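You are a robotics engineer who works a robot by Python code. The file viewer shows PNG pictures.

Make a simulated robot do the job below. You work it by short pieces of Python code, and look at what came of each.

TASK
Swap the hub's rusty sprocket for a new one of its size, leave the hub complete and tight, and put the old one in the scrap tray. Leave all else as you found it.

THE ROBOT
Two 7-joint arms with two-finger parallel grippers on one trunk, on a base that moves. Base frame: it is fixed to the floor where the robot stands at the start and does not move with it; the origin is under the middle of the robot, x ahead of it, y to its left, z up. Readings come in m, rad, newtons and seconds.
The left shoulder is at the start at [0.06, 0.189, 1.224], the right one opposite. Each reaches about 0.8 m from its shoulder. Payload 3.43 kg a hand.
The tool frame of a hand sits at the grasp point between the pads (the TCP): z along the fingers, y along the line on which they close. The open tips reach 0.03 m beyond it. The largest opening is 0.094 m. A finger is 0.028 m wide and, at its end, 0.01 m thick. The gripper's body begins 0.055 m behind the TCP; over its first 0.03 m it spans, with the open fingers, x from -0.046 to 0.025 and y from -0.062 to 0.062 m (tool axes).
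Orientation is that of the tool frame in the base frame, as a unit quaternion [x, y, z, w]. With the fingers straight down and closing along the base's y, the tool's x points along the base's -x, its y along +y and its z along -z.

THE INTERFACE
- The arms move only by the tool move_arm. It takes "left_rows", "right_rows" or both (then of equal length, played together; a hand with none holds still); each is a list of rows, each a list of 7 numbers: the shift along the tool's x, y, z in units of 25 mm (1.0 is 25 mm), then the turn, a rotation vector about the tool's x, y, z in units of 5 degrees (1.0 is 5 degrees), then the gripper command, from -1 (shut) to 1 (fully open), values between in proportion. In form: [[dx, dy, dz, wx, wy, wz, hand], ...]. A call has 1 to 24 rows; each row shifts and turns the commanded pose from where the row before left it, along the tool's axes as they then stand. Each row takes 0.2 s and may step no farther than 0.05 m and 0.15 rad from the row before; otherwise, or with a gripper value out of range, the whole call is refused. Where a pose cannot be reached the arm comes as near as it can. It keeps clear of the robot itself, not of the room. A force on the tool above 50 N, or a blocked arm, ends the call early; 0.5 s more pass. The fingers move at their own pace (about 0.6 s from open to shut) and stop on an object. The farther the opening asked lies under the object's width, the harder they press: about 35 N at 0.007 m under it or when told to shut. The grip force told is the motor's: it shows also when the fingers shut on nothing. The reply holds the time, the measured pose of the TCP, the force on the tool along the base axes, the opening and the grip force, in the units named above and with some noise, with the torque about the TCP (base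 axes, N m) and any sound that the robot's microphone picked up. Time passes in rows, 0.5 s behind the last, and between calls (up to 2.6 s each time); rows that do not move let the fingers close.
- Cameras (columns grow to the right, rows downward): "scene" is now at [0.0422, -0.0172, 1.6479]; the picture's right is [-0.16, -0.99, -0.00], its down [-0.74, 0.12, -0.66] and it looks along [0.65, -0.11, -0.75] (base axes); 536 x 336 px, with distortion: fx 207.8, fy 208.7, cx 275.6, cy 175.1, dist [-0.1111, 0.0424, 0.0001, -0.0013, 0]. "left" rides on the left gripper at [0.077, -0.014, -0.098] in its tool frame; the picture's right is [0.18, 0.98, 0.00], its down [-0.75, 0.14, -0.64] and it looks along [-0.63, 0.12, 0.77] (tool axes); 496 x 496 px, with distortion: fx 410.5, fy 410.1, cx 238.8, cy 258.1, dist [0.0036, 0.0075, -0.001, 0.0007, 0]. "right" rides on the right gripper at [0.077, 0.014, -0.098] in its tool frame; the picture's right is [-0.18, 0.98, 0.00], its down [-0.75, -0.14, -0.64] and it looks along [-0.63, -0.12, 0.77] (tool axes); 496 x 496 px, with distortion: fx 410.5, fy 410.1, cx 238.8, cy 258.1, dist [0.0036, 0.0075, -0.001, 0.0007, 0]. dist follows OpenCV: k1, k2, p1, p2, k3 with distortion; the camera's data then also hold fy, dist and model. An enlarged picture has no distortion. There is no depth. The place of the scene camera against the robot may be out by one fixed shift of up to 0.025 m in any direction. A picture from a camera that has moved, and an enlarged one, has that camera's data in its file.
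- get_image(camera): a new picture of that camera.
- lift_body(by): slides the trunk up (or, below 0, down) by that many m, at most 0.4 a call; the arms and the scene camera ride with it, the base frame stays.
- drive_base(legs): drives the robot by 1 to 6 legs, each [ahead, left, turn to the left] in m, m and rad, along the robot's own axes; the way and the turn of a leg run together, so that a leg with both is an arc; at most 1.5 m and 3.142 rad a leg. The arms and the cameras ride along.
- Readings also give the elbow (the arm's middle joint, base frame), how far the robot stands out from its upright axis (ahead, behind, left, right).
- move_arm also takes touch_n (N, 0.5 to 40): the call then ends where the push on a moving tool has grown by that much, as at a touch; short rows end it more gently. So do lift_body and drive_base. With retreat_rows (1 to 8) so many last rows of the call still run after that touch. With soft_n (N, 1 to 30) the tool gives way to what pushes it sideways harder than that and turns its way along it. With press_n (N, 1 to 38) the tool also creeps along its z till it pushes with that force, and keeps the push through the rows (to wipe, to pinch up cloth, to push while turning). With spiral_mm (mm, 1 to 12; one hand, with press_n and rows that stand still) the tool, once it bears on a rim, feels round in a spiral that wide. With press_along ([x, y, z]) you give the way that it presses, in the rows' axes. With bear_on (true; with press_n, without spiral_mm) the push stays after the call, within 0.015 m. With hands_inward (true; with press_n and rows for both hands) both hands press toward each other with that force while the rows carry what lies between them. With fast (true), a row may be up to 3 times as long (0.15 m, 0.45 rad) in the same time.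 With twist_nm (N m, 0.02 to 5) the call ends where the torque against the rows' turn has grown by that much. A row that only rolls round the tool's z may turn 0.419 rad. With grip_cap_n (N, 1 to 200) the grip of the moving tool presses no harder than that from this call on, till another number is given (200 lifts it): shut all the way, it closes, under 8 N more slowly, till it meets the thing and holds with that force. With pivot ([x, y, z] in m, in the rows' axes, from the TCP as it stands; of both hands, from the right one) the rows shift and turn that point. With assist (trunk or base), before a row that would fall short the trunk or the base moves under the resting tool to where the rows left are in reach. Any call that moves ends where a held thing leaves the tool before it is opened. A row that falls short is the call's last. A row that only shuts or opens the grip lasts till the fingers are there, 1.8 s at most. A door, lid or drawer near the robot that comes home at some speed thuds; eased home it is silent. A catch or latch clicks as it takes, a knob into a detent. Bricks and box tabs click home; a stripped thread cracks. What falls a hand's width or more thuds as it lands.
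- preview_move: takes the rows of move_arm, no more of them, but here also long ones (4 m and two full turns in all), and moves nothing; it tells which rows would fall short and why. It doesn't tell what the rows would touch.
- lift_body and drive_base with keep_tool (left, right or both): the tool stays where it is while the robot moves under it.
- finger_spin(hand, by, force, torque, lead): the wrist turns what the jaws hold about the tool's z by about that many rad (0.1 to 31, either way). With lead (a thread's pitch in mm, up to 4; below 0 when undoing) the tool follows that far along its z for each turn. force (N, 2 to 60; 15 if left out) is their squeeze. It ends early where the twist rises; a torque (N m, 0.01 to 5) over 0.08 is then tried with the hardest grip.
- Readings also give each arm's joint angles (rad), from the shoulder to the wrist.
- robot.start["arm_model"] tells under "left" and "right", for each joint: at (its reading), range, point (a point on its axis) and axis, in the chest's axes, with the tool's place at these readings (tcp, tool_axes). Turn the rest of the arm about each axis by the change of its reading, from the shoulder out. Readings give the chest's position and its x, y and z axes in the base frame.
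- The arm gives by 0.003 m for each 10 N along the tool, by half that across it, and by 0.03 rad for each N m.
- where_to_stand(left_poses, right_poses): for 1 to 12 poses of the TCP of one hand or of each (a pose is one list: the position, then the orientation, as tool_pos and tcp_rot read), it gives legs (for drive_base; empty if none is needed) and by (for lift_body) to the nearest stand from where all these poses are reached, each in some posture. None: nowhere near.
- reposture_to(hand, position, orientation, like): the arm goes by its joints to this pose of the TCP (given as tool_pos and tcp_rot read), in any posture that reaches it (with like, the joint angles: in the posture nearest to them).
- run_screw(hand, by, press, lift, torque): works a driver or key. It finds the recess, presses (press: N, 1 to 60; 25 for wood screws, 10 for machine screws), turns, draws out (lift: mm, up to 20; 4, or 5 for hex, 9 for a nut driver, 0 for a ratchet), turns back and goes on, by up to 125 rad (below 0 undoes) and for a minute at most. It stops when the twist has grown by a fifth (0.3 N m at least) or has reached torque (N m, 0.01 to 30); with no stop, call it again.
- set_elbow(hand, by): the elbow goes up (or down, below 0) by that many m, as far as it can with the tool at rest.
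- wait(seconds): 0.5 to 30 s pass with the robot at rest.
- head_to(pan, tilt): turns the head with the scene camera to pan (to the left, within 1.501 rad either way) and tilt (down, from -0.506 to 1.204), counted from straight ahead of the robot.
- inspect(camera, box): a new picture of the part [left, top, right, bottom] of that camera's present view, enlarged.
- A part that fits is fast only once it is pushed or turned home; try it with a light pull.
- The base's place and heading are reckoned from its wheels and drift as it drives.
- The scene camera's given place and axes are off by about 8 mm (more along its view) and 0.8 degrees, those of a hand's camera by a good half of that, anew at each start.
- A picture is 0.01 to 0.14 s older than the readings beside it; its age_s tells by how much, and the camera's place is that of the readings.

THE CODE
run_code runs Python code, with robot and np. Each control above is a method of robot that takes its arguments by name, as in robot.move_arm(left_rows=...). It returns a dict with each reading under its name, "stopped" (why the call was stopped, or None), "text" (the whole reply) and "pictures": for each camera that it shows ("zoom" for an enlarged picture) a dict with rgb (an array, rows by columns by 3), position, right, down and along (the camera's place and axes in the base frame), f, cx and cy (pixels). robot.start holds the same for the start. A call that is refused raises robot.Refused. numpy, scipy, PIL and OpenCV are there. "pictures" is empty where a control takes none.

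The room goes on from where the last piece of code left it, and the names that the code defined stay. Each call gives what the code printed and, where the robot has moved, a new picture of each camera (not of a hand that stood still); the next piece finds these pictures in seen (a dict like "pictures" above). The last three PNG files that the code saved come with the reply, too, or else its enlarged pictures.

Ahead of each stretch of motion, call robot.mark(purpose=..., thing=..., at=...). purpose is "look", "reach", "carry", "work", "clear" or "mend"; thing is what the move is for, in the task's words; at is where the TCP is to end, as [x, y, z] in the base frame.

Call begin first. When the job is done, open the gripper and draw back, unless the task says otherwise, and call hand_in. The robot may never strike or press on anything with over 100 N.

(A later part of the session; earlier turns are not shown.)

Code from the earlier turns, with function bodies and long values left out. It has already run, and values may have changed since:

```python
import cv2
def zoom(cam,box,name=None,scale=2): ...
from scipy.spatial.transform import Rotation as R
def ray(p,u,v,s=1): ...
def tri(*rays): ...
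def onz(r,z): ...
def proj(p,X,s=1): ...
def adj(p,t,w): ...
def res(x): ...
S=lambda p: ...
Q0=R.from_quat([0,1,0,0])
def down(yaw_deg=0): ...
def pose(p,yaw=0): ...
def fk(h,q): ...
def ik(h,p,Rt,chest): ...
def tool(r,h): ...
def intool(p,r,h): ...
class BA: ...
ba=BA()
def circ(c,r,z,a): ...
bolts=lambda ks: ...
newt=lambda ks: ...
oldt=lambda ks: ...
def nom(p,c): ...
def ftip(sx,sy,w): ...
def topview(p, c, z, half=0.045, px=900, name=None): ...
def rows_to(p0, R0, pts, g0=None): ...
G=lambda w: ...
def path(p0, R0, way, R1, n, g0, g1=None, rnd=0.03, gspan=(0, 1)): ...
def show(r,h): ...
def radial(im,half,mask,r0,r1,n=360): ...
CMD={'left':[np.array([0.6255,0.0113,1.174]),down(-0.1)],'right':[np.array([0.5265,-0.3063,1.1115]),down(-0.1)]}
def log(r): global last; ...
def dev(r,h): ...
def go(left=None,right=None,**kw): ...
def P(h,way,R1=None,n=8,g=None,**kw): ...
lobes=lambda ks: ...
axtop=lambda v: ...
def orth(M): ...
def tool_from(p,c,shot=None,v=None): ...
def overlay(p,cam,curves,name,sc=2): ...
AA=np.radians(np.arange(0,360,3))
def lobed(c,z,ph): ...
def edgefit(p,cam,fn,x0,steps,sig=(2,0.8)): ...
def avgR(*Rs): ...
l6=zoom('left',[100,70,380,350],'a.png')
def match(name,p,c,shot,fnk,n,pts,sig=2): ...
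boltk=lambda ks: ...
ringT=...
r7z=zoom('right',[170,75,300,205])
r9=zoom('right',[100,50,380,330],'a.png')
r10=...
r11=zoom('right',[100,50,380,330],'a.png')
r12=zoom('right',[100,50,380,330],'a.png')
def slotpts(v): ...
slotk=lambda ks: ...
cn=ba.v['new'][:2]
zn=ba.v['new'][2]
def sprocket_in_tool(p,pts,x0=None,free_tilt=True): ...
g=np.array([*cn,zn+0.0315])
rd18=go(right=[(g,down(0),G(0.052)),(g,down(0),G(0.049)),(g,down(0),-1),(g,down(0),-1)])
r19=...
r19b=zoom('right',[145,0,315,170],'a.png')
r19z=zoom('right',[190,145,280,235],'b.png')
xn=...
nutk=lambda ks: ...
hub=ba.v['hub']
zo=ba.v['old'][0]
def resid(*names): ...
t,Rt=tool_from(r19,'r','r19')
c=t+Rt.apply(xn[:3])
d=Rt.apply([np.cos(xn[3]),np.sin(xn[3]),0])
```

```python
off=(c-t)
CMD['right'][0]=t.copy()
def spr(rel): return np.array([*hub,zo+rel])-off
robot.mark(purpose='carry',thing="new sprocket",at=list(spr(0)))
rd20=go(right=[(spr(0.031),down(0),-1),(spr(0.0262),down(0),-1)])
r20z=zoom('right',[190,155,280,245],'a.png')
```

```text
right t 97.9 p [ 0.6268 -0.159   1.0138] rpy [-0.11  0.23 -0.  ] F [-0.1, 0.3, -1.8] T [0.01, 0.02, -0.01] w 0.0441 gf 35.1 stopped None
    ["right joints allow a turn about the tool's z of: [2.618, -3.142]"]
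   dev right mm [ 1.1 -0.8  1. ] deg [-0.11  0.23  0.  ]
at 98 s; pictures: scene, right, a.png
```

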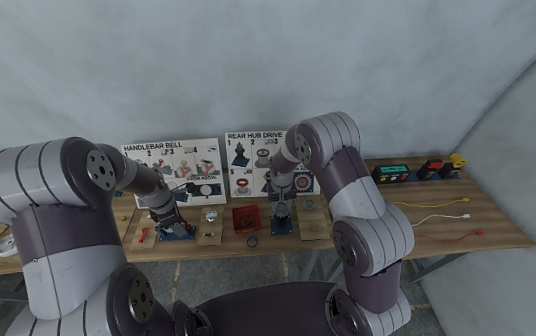

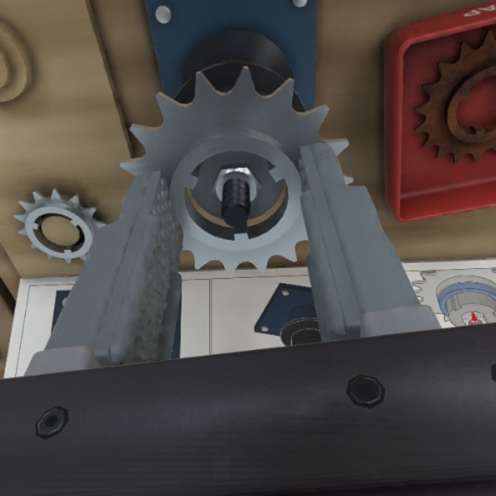

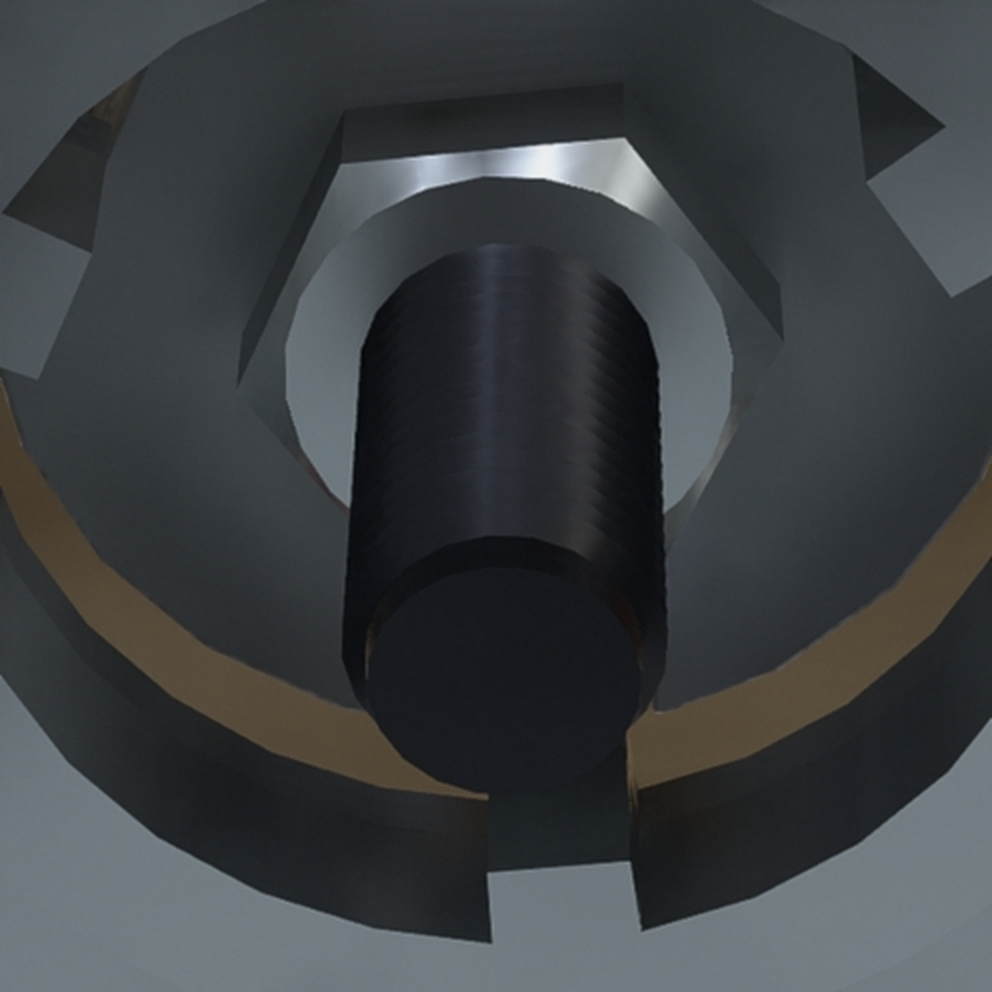

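```python
match('r20n',r20z,'r','r20',nutk,6,[(340,163),(625,136),(784,344),(236,393)],4)
ba.add('r20a',r20z,'r','r20',axtop,[(504,680)],4)
match('r20s',r20z,'r','r20',slotk,12,[(658,712)],4)
ba.solve(False);hub=ba.v['hub'];zo=ba.v['old'][0];print(hub,zo,ba.v['shot_r20']);resid('r20n','r20a','r20s')
t,Rt=tool_from(r20z,'r','r20');c=t+Rt.apply(xn[:3]);print(t,(Rt*Q0.inv()).as_euler('xyz',degrees=True),'sprocket rel',(c-[*hub,zo])*1000)
```

```text
r20n [3, 2, 1, 4] [[-9.0, 27.0], [-8.0, 25.0], [-7.0, 28.0], [-7.0, 29.0]]
r20s [8] [[-2.0, 15.0]]
[ 0.6254 -0.1583] 0.9545092595134864 [ 0.0002 -0.0007 -0.0002  0.0001 -0.0002  0.0003]
r20n [[1.7, -0.0], [0.2, 0.9], [0.4, -2.4], [0.1, -2.8]]
r20a [[1.4, -1.4]]
r20s [[-4.1, 5.7]]
[ 0.6271 -0.1584  1.0124] [-0.1667  0.196  -0.0489] sprocket rel [ 1.2419 -0.1803 25.7609]
at 98 s; pictures: none, as the robot has not moved
```

```python
off=c-t; CMD['right'][0]=t.copy()
rels=[0.0256,0.0245,0.0225,0.020,0.016,0.012,0.008,0.004,0.001,-0.001,-0.003]
rd21=go(right=[(spr(z),down(0),-1) for z in rels],touch_n=6)
r21=zoom('right',[100,50,380,330],'a.png')
print('rel z',(rd21['right_tool_pos'][2]+off[2]-zo)*1000)
```

```text
right t 100.9 p [ 0.6261 -0.1573  0.9856] rpy [-0.11  0.11 -0.  ] F [1.1, -2.3, -0.1] T [-0.08, -0.04, 0.01] w 0.0441 gf 34.4 stopped stopped in row 11 (right hand): the force on the tool changed by as much as was asked; the commanded pose now lies on the row's line, as far along as the tool got
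    ["right joints allow a turn about the tool's z of: [2.618, -3.142]", "stopped in row 11 (right hand): the force on the tool changed by as much as was asked; the commanded pose now lies on the row's line, as far along as the tool got"]
   dev right mm [0.3 0.9 2. ] deg [-0.11  0.11  0.  ]
rel z -1.039677889567825
at 101 s; pictures: scene, right, a.png
```

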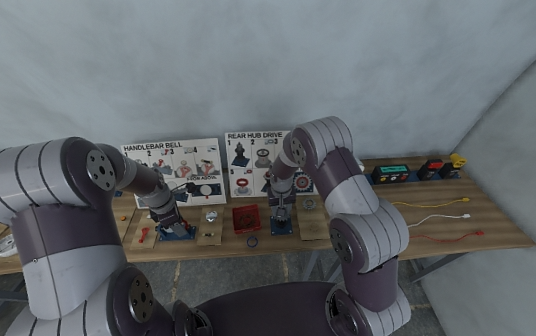

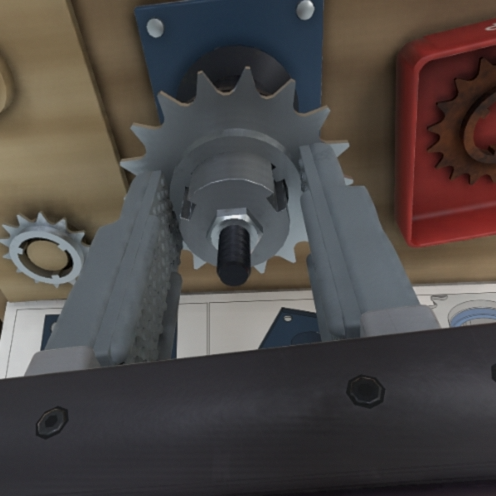

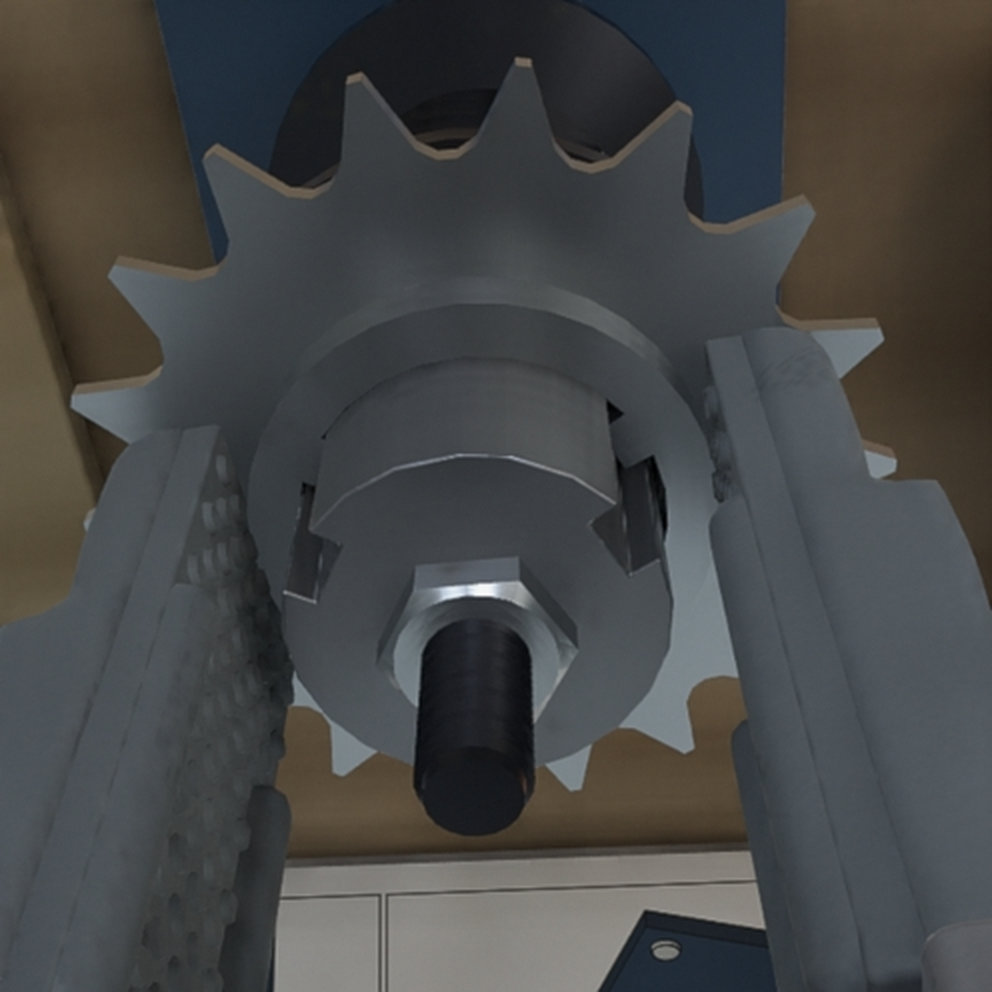

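```python
match('r21s',r21,'r','r21',slotk,12,[(616,504),(588,524),(629,575),(657,559),(308,530),(342,546),(316,603),(283,592)])
ba.add('r21a',r21,'r','r21',axtop,[(474,792)],2)
ba.solve(False);hub=ba.v['hub'];zo=ba.v['old'][0]
xn2=sprocket_in_tool(r21,[(524,66),(686,110),(812,208),(882,334),(896,464),(688,751),(575,790),(338,773),(72,401),(112,270),(209,156),(354,81)])
t,Rt=tool_from(r21,'r','r21');c=t+Rt.apply(xn2[:3]);print(t,'sprocket rel',(c-[*hub,zo])*1000)
CMD['right'][0][2]=t[2]
robot.mark(purpose='clear',thing="new sprocket",at=list(CMD['right'][0]))
go(right=[(CMD['right'][0],down(0),G(0.055))])
SP2=[0.5695,-0.030];tgt=[*SP2,0.884]
robot.mark(purpose='reach',thing="hub's blue spacer",at=tgt)
rd22=go(right=P('right',[[*hub,1.055],[*SP2,1.055],tgt],n=14,rnd=0.04))
r22=zoom('right',[100,50,380,330],'a.png')
camT=ba.cam(nom(r22,'r'),'r')
def spfit(p,x0):
    camT=ba.cam(nom(p,'r'),'r')
    f=p['rgb'].astype(float);m=((f[...,2]>1.5*f[...,0])&(f[...,2]>60)).astype(np.uint8)
    n,lab,st,ce=cv2.connectedComponentsWithStats(m);k=1+np.argmin(np.linalg.norm(ce[1:]-[240,250],axis=1)+1e3*(st[1:,4]<1500))
    return st[k],ce[k]
print(spfit(r11,0),spfit(r22,0))
s22=zoom('scene',[225,185,335,253],'b.png')
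```

```text
r21s [1, 1, 2, 2, 4, 5, 6, 7] [[15.0, -2.0], [-13.0, 18.0], [-13.0, 15.0], [15.0, -1.0], [-12.0, 15.0], [-11.0, 18.0], [-11.0, 17.0], [-12.0, 18.0]]
in tool mm [ 0.26  0.03 32.04] phase,tilt deg [15.2  -0.21 -0.09] rms 0.59
[ 0.627  -0.1586  0.9853] sprocket rel [ 1.2789 -0.3599 -1.4909]
right t 101.5 p [ 0.6243 -0.1578  0.988 ] rpy [-0.11  0.23 -0.  ] F [0.2, -0.3, -0.2] T [0.0, -0.01, 0.01] w 0.0549 gf 0.1 stopped None
    ["right joints allow a turn about the tool's z of: [2.618, -3.142]"]
   dev right mm [-1.5  0.4  2.7] deg [-0.11  0.23  0.  ]
right t 104.8 p [ 0.5672 -0.0292  0.886 ] rpy [-0.11  0.11 -0.  ] F [-0.8, -0.4, 0.6] T [-0.02, 0.0, -0.01] w 0.0549 gf 0.1 stopped None
    ["right joints allow a turn about the tool's z of: [2.269, -3.491]"]
   dev right mm [-2.3  0.8  2. ] deg [-0.11  0.11  0.  ]
(array([  126,   150,   230,   203, 12676], dtype=int32), array([238.5334, 244.6402])) (array([  128,   143,   222,   197, 12231], dtype=int32), array([237.5001, 234.7877]))
at 105 s; pictures: scene, right, a.png, b.png
```

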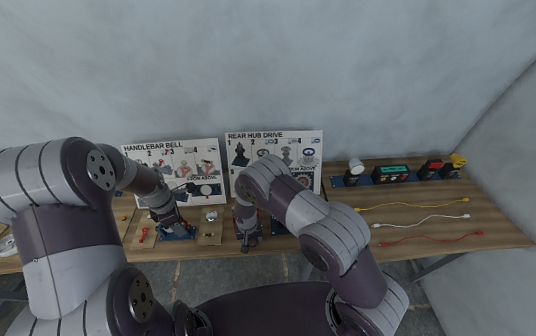

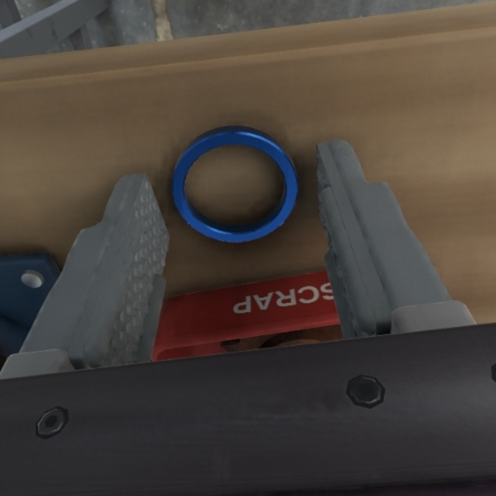

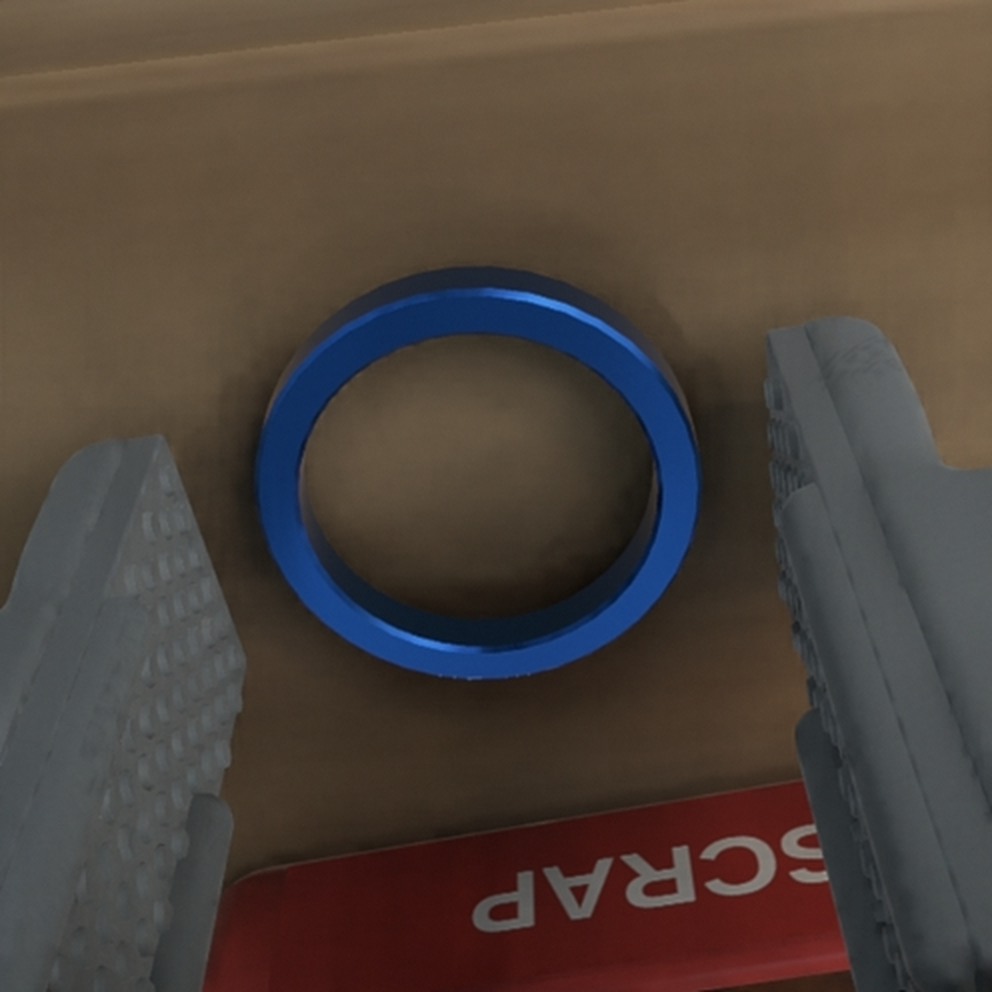

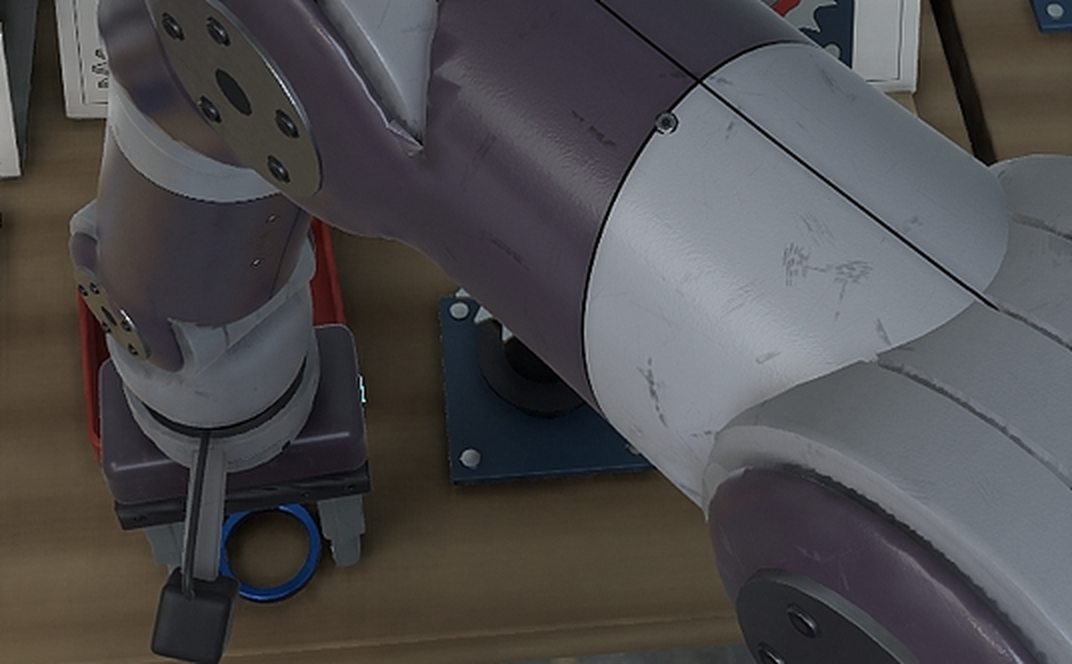

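```python
ba.add('r21s',r21,'r','r21',slotk(range(8)),[(616,504),(588,524),(629,575),(657,559),(308,530),(342,546),(316,603),(283,592)],2)
ba.solve(False);hub=ba.v['hub'];zo=ba.v['old'][0];print(hub,zo);resid('r21s')
t,Rt=tool_from(r21,'r','r21');c=t+Rt.apply(xn2[:3]);print(t,'sprocket rel',(c-[*hub,zo])*1000)
near=np.cos(AA)>0.2;far=np.cos(AA)<-0.2
def spmodel(x,sh):  # tool frame, x[2] = top face
    ro,ri,h=sh
    return np.vstack([circ(x[:2],ro,x[2]+0.0006,AA[far]),circ(x[:2],ro,x[2]+h-0.0006,AA[near]),circ(x[:2],ri,x[2]+0.0006,AA[near]),circ(x[:2],ri,x[2]+h-0.0006,AA[far])])
camT=ba.cam(nom(r10,'r'),'r')
y=edgefit(r10,camT,lambda x:spmodel(x,[0.022,x[3],x[4]]),[-0.0005,-0.0003,0.0265,0.0177,0.006],[0.0003,0.0003,0.0006,0.0002,0.0005]);print(y)
SH=[0.022,y[3],y[4]]
overlay(r10,camT,[(spmodel(y,SH),(0,255,0))],'a.png')
y11=edgefit(r11,camT,lambda x:spmodel(x,SH),y[:3],[0.0003,0.0003,0.0006]);print(y11)
y22=edgefit(r22,camT,lambda x:spmodel(x,SH),y[:3]+[0,0,0.004],[0.0003,0.0003,0.0006],sig=(3,1.5,0.8));print(y22)
overlay(r22,camT,[(spmodel(y22,SH),(0,255,0))],'b.png')
```

```text
[ 0.6255 -0.1584] 0.9545938178115259
r21s [[1.0, 0.8], [-0.8, -1.2], [-0.3, 0.4], [1.0, -0.6], [0.6, 1.9], [-0.4, -1.8], [-0.1, -1.2], [0.7, -1.7]]
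[ 0.6253 -0.1577  0.9874] sprocket rel [-0.5114  0.5965  0.7992]
[0.0013 0.     0.025  0.0176 0.0059]
[ 0.0013 -0.      0.0248]
[ 0.0002 -0.0006  0.0308]
at 105 s; pictures: a.png, b.png
```

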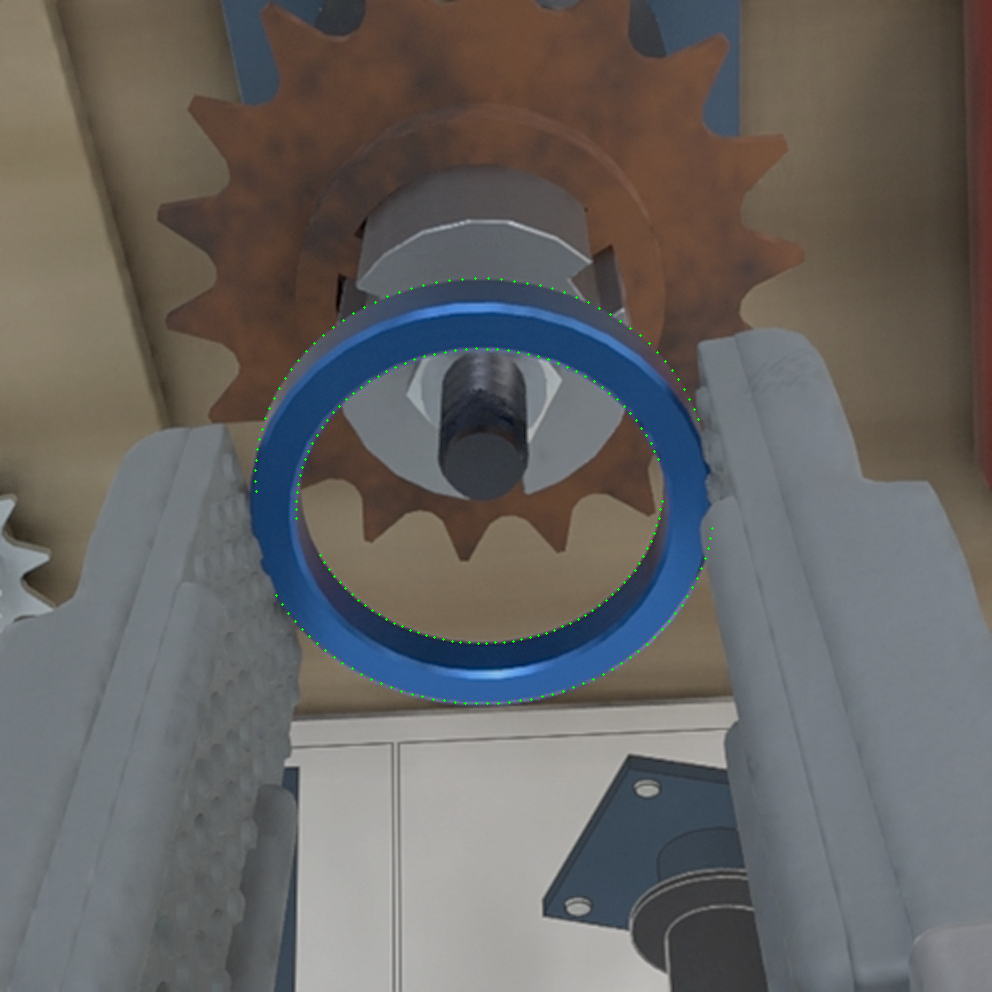

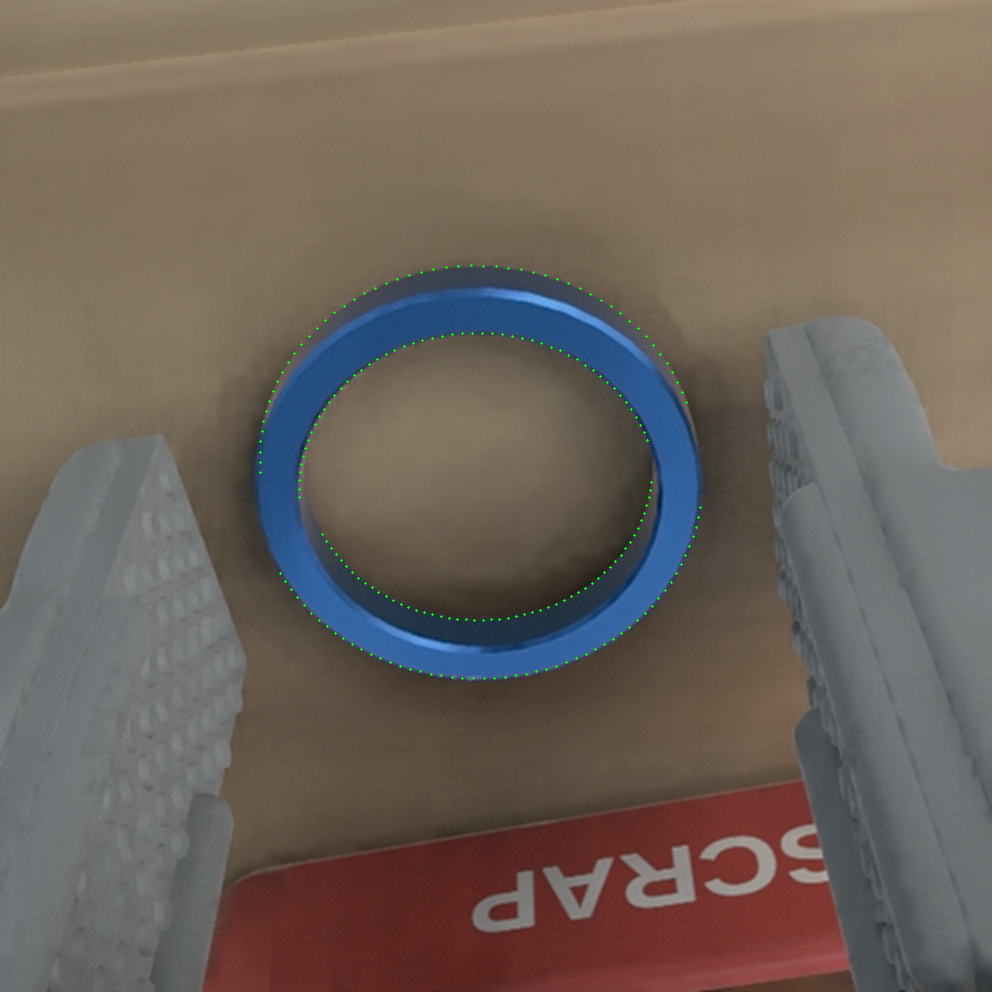

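```python
g=CMD['right'][0]+[0,-0.0006,-0.0056]
robot.mark(purpose='reach',thing="hub's blue spacer",at=list(g))
rd23=go(right=[(g,down(0),G(0.052)),(g,down(0),G(0.048)),(g,down(0),-1),(g,down(0),-1)])
r23=zoom('right',[100,50,380,330])
y23=edgefit(r23,camT,lambda x:spmodel(x,SH),y[:3],[0.0003,0.0003,0.0006],sig=(3,1.5,0.8));print(y23)
if 0.041<rd23['right_gripper_width']<0.045:
    CMD['right'][0]=CMD['right'][0]+[-0.001,0.0004,0.0012]
    tgt=[*hub,1.0125]
    robot.mark(purpose='carry',thing="hub's blue spacer",at=[*hub,0.9925])
    p0=CMD['right'][0]
    pts=P('right',[[p0[0],p0[1],1.058],[*hub,1.058],[*hub,1.018]],n=14,rnd=0.045)+[(np.array([*hub,1.014]),down(0),-1),(np.array(tgt),down(0),-1)]
    rd24=go(right=pts)
    r24=zoom('right',[100,50,380,330],'a.png')
```

```text
right t 106.1 p [ 0.568  -0.0294  0.8806] rpy [-0.11  0.11  0.11] F [-0.3, -0.4, -0.2] T [-0.01, 0.02, 0.03] w 0.0428 gf 35.1 stopped None
    ["right joints allow a turn about the tool's z of: [2.269, -3.491]"]
   dev right mm [-1.5  1.2  2.2] deg [-0.11  0.11  0.11]
[0.001  0.     0.0249]
right t 109.6 p [ 0.6248 -0.1581  1.0133] rpy [-0.23  0.    0.  ] F [-0.6, -0.6, 0.1] T [-0.01, 0.02, 0.01] w 0.0428 gf 35.6 stopped None
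    ["right joints allow a turn about the tool's z of: [2.618, -3.142]"]
   dev right mm [-0.7  0.3  0.8] deg [-0.23  0.    0.  ]
at 110 s; pictures: scene, right, a.png
```

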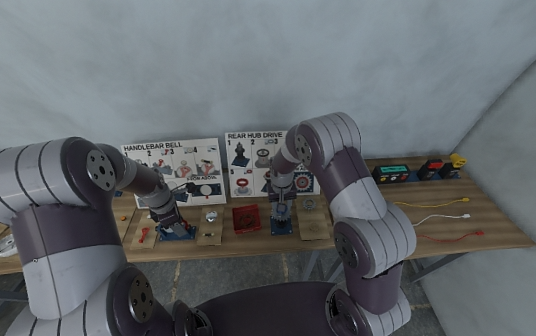

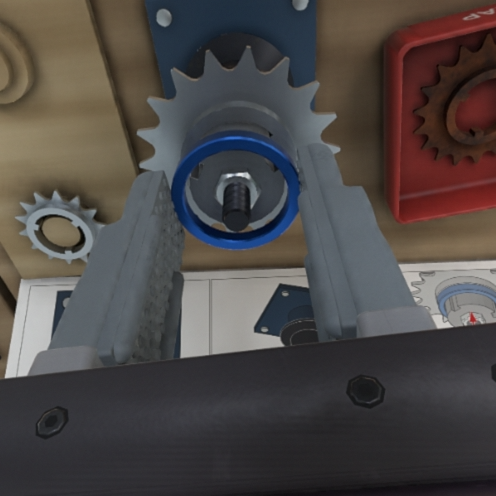

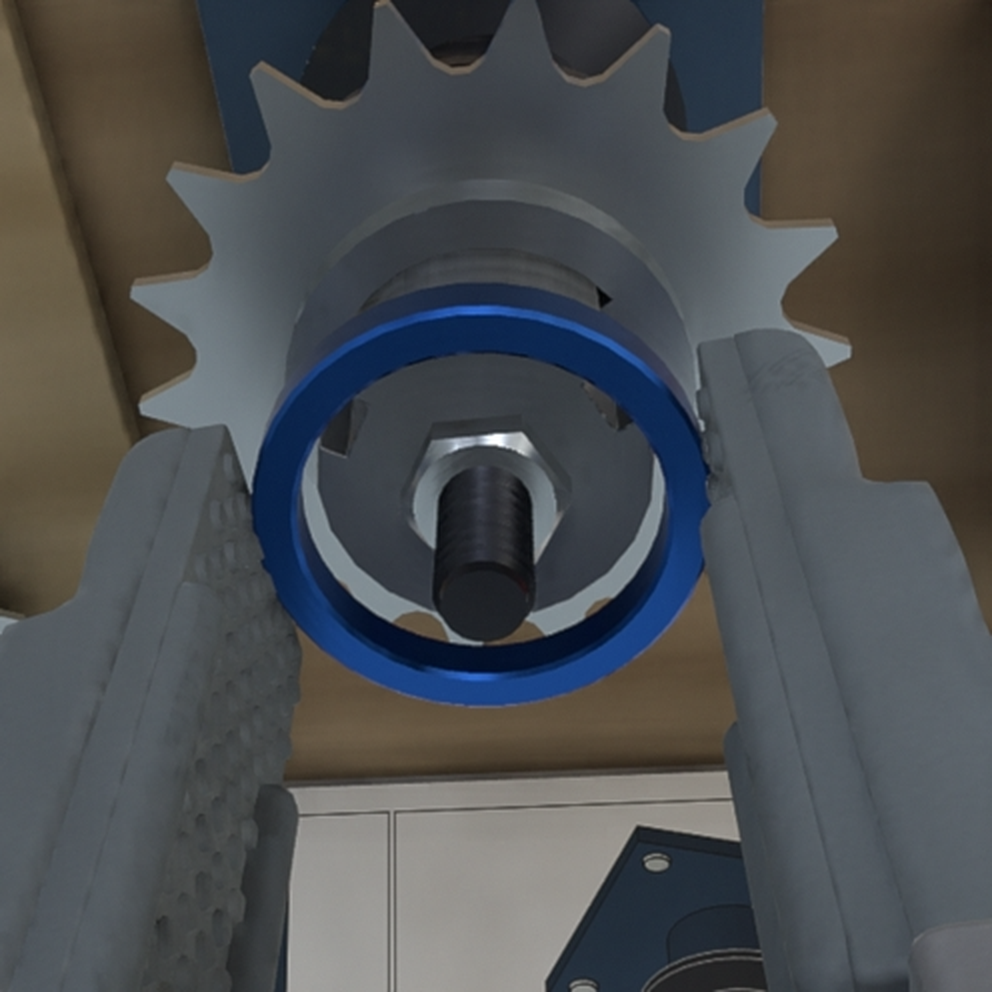

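```python
ba.add('r24n',r24,'r','r24',nutk([3,2,1,4]),[(432,438),(524,432),(573,500),(400,508)],2)
ba.add('r24a',r24,'r','r24',axtop,[(484,604)],2)
ba.add('r24s',r24,'r','r24',slotk([1,2,6,7]),[(579,386),(616,430),(348,456),(320,448)],2)
ba.add('r9s',r9,'r','r9',slotk(range(8)),[(616,463),(589,484),(629,533),(656,517),(314,490),(346,506),(322,561),(291,551)],2)
ba.add('r9a',r9,'r','r9',axtop,[(477,738)],2)
ba.add('r9o',r9,'r','r9',oldt([0,1,2,3,4,7,8,10,14,15,16,17]),[(502,41),(660,83),(784,174),(857,297),(876,426),(682,713),(574,753),(340,742),(73,380),(111,250),(201,139),(339,60)],2)
ba.solve(False);hub=ba.v['hub'];zo=ba.v['old'][0];print(hub,zo);resid('r24n','r24a','r24s','r9s')
t,Rt=tool_from(r9,'r','r9');print('r9 spacer rel',(t+Rt.apply(y[:3])-[*hub,zo])*1000)
y24=edgefit(r24,camT,lambda x:spmodel(x,SH),y23,[0.0003,0.0003,0.0006]);print(y24)
t,Rt=tool_from(r24,'r','r24');c=t+Rt.apply(y24);print(t,CMD['right'][0],(Rt*Q0.inv()).as_euler('xyz',degrees=True),'spacer rel',(c-[*hub,zo])*1000)
xs=sprocket_in_tool(r24,[(664,30),(773,118),(836,232),(851,352),(140,408),(131,293),(170,174),(257,70),(383,5)],np.array([0,0,0.058,0.26,0,0]),False)
print('new sprocket rel',(t+Rt.apply(xs[:3])-[*hub,zo])*1000)
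```

```text
[ 0.6255 -0.1586] 0.9548833723352248
r24n [[1.0, 1.3], [-1.3, -0.3], [-0.5, -4.0], [-1.0, 2.3]]
r24a [[0.7, -0.6]]
r24s [[2.3, -1.2], [0.8, 3.0], [-0.5, 1.0], [-0.0, -1.8]]
r9s [[-2.8, 0.9], [-4.6, -2.1], [-4.2, 0.8], [-2.8, -0.3], [-0.9, 2.4], [-0.8, -1.6], [-1.9, 0.7], [-2.3, -0.6]]
r9 spacer rel [-0.5961  0.5749 12.9393]
[0.0009 0.     0.025 ]
[ 0.6247 -0.1585  1.0139] [ 0.6255 -0.1584  1.0125] [-0.2189 -0.0834  0.157 ] spacer rel [-1.6185  0.068  33.9432]
in tool mm [-0.12  0.7  57.99] phase,tilt deg [15.35 -0.   -0.  ] rms 0.98
new sprocket rel [-0.5779  0.6126  0.976 ]
at 110 s; pictures: none, as the robot has not moved
```

```python
ba.obs=[o for o in ba.obs if o[0] not in('r9o','r12o')]
ba.solve(False);hub=ba.v['hub'];zo=ba.v['old'][0];print(hub,zo)
t9,R9=tool_from(r9,'r','r9');print('r9 spacer rel',(t9+R9.apply(y[:3])-[*hub,zo])*1000)
t,Rt=tool_from(r24,'r','r24');c=t+Rt.apply(y24+[-0.0004,0,0.0005]);print('spacer rel',(c-[*hub,zo])*1000)
off=c-t;CMD['right'][0]=t.copy()
rels=[0.031,0.029,0.027,0.024,0.020,0.016,0.013,0.011,0.009]
rd25=go(right=[(spr(z),down(0),-1) for z in rels],touch_n=6)
r25=zoom('right',[100,50,380,330],'a.png')
print('rel z',(rd25['right_tool_pos'][2]+off[2]-zo)*1000)
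```

```text
[ 0.6255 -0.1586] 0.9546389235134661
r9 spacer rel [-0.7691  0.2857 13.5029]
spacer rel [-1.2252  0.0447 33.7099]
right t 112.0 p [ 0.628  -0.159   0.9923] rpy [-0.23  0.    0.  ] F [-0.4, -0.1, -0.1] T [0.01, 0.02, -0.01] w 0.0428 gf 34.8 stopped stopped in row 9 (right hand): the force on the tool changed by as much as was asked; the commanded pose now lies on the row's line, as far along as the tool got
    ["right joints allow a turn about the tool's z of: [2.618, -3.142]", "stopped in row 9 (right hand): the force on the tool changed by as much as was asked; the commanded pose now lies on the row's line, as far along as the tool got"]
   dev right mm [ 2.  -0.5  3.1] deg [-0.23  0.    0.  ]
rel z 12.133571702116264
at 112 s; pictures: scene, right, a.png
```

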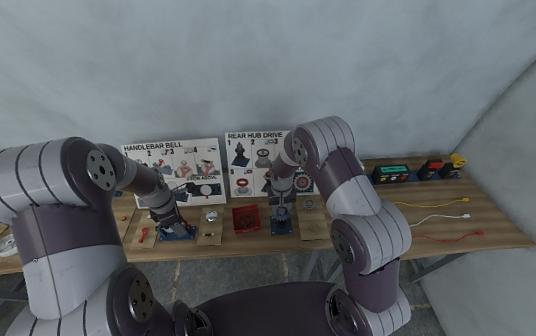

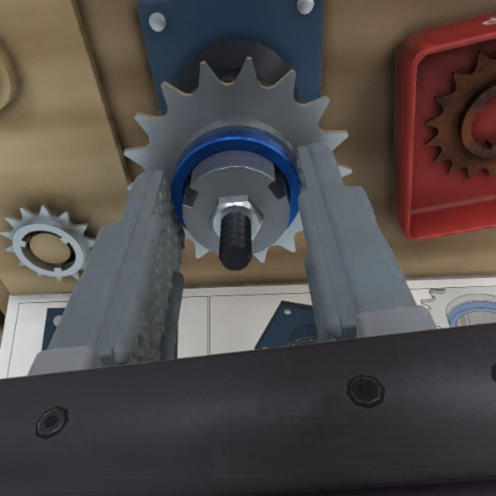

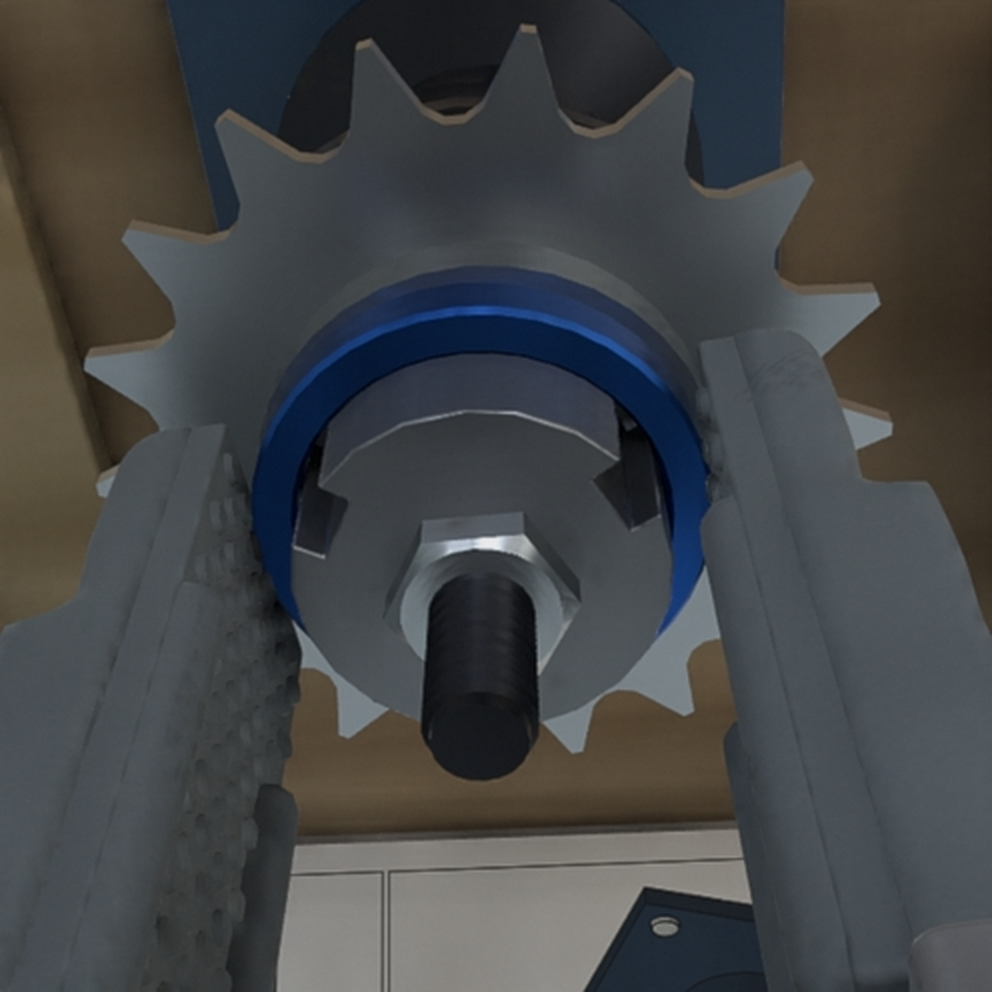

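```python
CMD['right'][0][2]=0.9928
robot.mark(purpose='clear',thing="hub's blue spacer",at=[0.515,-0.385,1.09])
go(right=[(CMD['right'][0],down(0),G(0.058))])
p0=CMD['right'][0]
Rp=P('right',[[p0[0],p0[1],1.06],[0.515,-0.385,1.09]],n=12,g=1,rnd=0.03,gspan=(0.2,0.8))
Lp=P('left',[[*hub,1.068],[*hub,1.017]],n=16,rnd=0.045)+[(np.array([*hub,z]),down(110),-1) for z in(1.013,1.011)]
Rp=Rp+[Rp[-1]]*(len(Lp)-len(Rp))
pv=robot.preview_move(left_rows=rows_to(*CMD['left'],Lp),right_rows=rows_to(*CMD['right'],Rp));print(pv['text'])
print([round(float(np.linalg.norm((a[0]-b[0])[:2])),3) for a,b in zip(Lp,Rp)])
if 'every row is in reach' in pv['text']:
    robot.mark(purpose='carry',thing="hub's lock ring",at=[*hub,1.002])
    rd26=go(left=Lp,right=Rp)
    l26=zoom('left',[100,70,380,350],'a.png')
```

```text
right t 112.6 p [ 0.627  -0.1583  0.9935] rpy [-0.23  0.    0.  ] F [0.5, 0.7, 0.1] T [-0.01, -0.02, 0.03] w 0.0573 gf 0.0 stopped None
    ["right joints allow a turn about the tool's z of: [2.618, -3.142]"]
   dev right mm [1.  0.2 0.7] deg [-0.23  0.    0.  ]
every row is in reach
[0.342, 0.325, 0.308, 0.305, 0.305, 0.306, 0.306, 0.306, 0.304, 0.3, 0.293, 0.282, 0.261, 0.252, 0.252, 0.252, 0.252, 0.252]
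left t 117.3 p [ 0.6231 -0.1575  1.011 ] rpy [ -0.35  -0.1  109.95] F [-0.5, -0.3, 0.0] T [0.01, -0.01, -0.02] w 0.0474 gf 34.7 stopped None
    ["left joints allow a turn about the tool's z of: [5.411, -0.349]", "right joints allow a turn about the tool's z of: [3.316, -2.443]"]
   dev left mm [-2.4  1.1  0. ] deg [ 0.22 -0.29 -0.05]
right t 117.3 p [ 0.5161 -0.3843  1.0913] rpy [-0.34  0.23  0.34] F [0.1, 0.7, -0.8] T [0.01, 0.03, 0.01] w 0.094 gf 0.0 stopped None
    ["left joints allow a turn about the tool's z of: [5.411, -0.349]", "right joints allow a turn about the tool's z of: [3.316, -2.443]"]
   dev right mm [1.1 0.7 1.3] deg [-0.34  0.23  0.34]
at 117 s; pictures: scene, right, left, a.png
```

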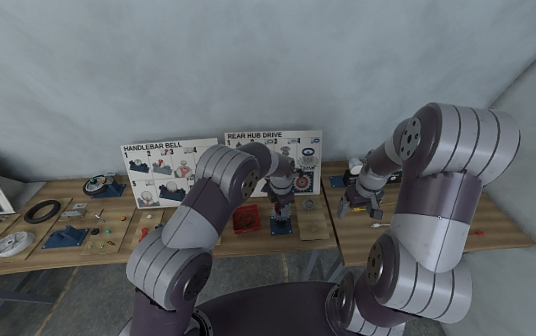

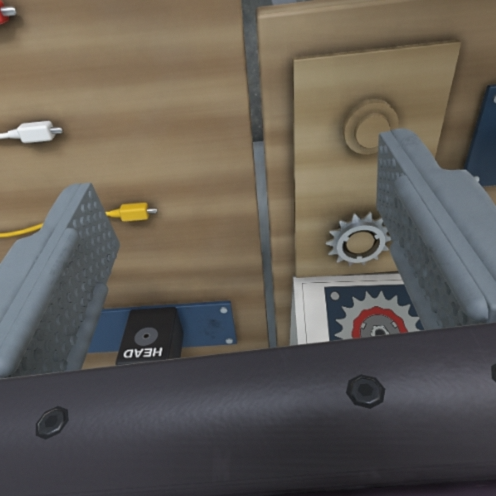

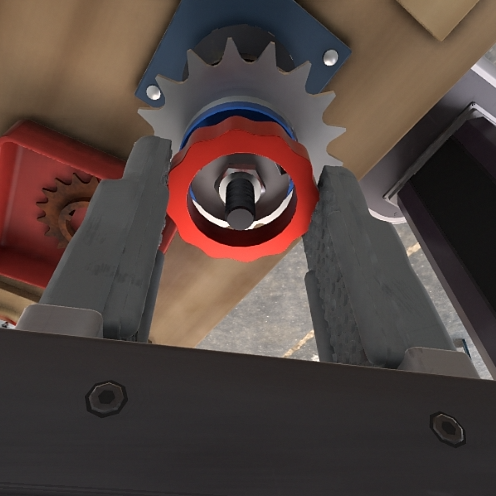

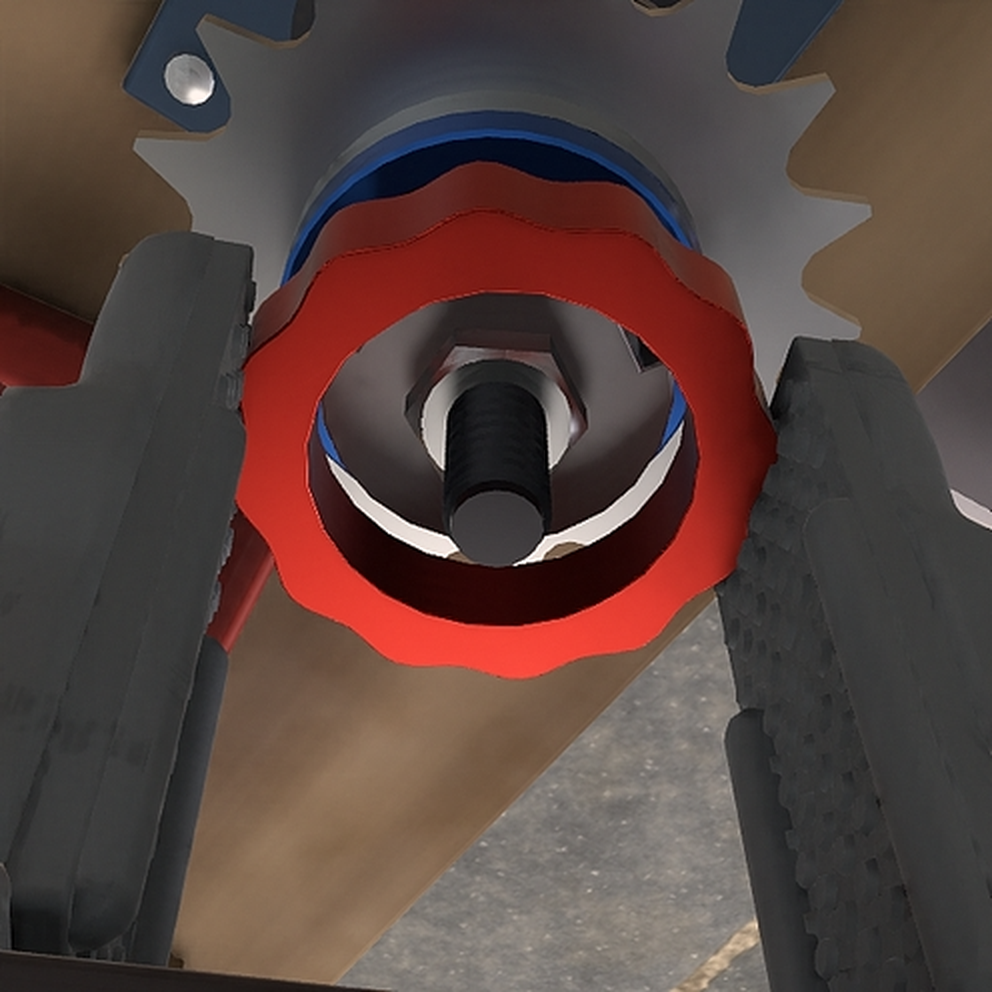

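```python
match('l6n',l6,'l','l6',nutk,6,[(463,371),(563,376),(601,456),(412,446)])
match('l6s',l6,'l','l6',slotk,12,[(624,340),(654,396),(366,376)])
match('l26n',l26,'l','l26',nutk,6,[(454,346),(552,351),(589,429),(404,420)])
match('l26s',l26,'l','l26',slotk,12,[(641,372)])
match('l26b',l26,'l','l26',boltk,4,[(189,80)])
ba.add('l26a',l26,'l','l26',axtop,[(497,528)],2)
ba.solve(False);hub=ba.v['hub'];zo=ba.v['old'][0];print(hub,zo,ba.v['slot']);resid('l26n','l26a','l26s','l26b','l6n','l6s')
camTl=ba.cam(nom(l26,'l'),'l')
ringT=edgefit(l26,camTl,lambda x:np.vstack([lobed(x[:2],x[2],x[3]),circ(x[:2],0.0175,x[2],AA)]),ringT,[0.0005,0.0005,0.0007,0.03]);print('ring in tool',ringT)
for p,sh in((l6,'l6'),(l26,'l26')):
    t,Rt=tool_from(p,'l',sh);c=t+Rt.apply(ringT[:3]);print(t,CMD['left'][0],np.degrees((Rt*down(110).inv()).as_rotvec()),'ring top rel',(c-[*hub,zo])*1000)
```

```text
l6n [5, 4, 3, 0] [[-3.0, 0.0], [1.0, -2.0], [2.0, 3.0], [-1.0, 6.0]]
l6s [6, 5, 9] [[-4.0, 2.0], [0.0, 2.0], [2.0, 2.0]]
l26n [5, 4, 3, 0] [[-16.0, 14.0], [-14.0, 11.0], [-14.0, 13.0], [-14.0, 18.0]]
l26s [5] [[-16.0, 15.0]]
l26b [0] [[-6.0, 11.0]]
[ 0.6255 -0.1585] 0.9548187283799093 [ 0.0032  0.0138  0.0168  0.9774 -0.0744]
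l6n [[1.7, 1.0], [-1.1, 2.9], [-1.4, -1.6], [0.2, -4.4]]
l6s [[3.7, -0.8], [-0.5, -0.8], [-1.8, -0.7]]
l26n [[1.1, 0.8], [-0.8, 2.6], [0.0, 0.2], [-0.4, -3.4]]
l26s [[1.3, -1.3]]
l26b [[-1.1, -0.8]]
l26a [[0.3, 0.6]]
ring in tool [-0.0001 -0.0001  0.0212  0.262 ]
[ 0.6257 -0.1586  1.0075] [ 0.6255 -0.1586  1.011 ] [ 0.1431 -0.2664 -0.0159] ring top rel [ 0.4025  0.0517 31.4215]
[ 0.6245 -0.1581  1.0103] [ 0.6255 -0.1586  1.011 ] [ 0.1072 -0.2025 -0.0534] ring top rel [-0.8701  0.4992 34.2047]
at 117 s; pictures: none, as the robot has not moved
```

```python
off=c-t;CMD['left']=[t+[0.0002,-0.0001,0],R.from_rotvec(np.radians([0.1,-0.2,0]))*down(110)]
rels=[0.0325,0.031,0.029,0.027,0.025,0.023,0.0215]
rd27=go(left=[(spr(z),down(110),-1) for z in rels],touch_n=5)
l27=zoom('left',[100,70,380,350],'a.png')
print('rel z',(rd27['left_tool_pos'][2]+off[2]-zo)*1000)
```

```text
left t 119.0 p [ 0.6254 -0.1591  1.0014] rpy [ -0.19  -0.13 109.95] F [-0.5, -0.7, 0.6] T [-0.03, 0.01, 0.0] w 0.0474 gf 34.4 stopped stopped in row 6 (left hand): the force on the tool changed by as much as was asked; the commanded pose now lies on the row's line, as far along as the tool got
    ["left joints allow a turn about the tool's z of: [5.411, -0.349]", "stopped in row 6 (left hand): the force on the tool changed by as much as was asked; the commanded pose now lies on the row's line, as far along as the tool got"]
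   dev left mm [ 0.  -0.5  3.8] deg [ 0.19 -0.13 -0.05]
rel z 25.335750130851984
at 119 s; pictures: scene, left, a.png
```

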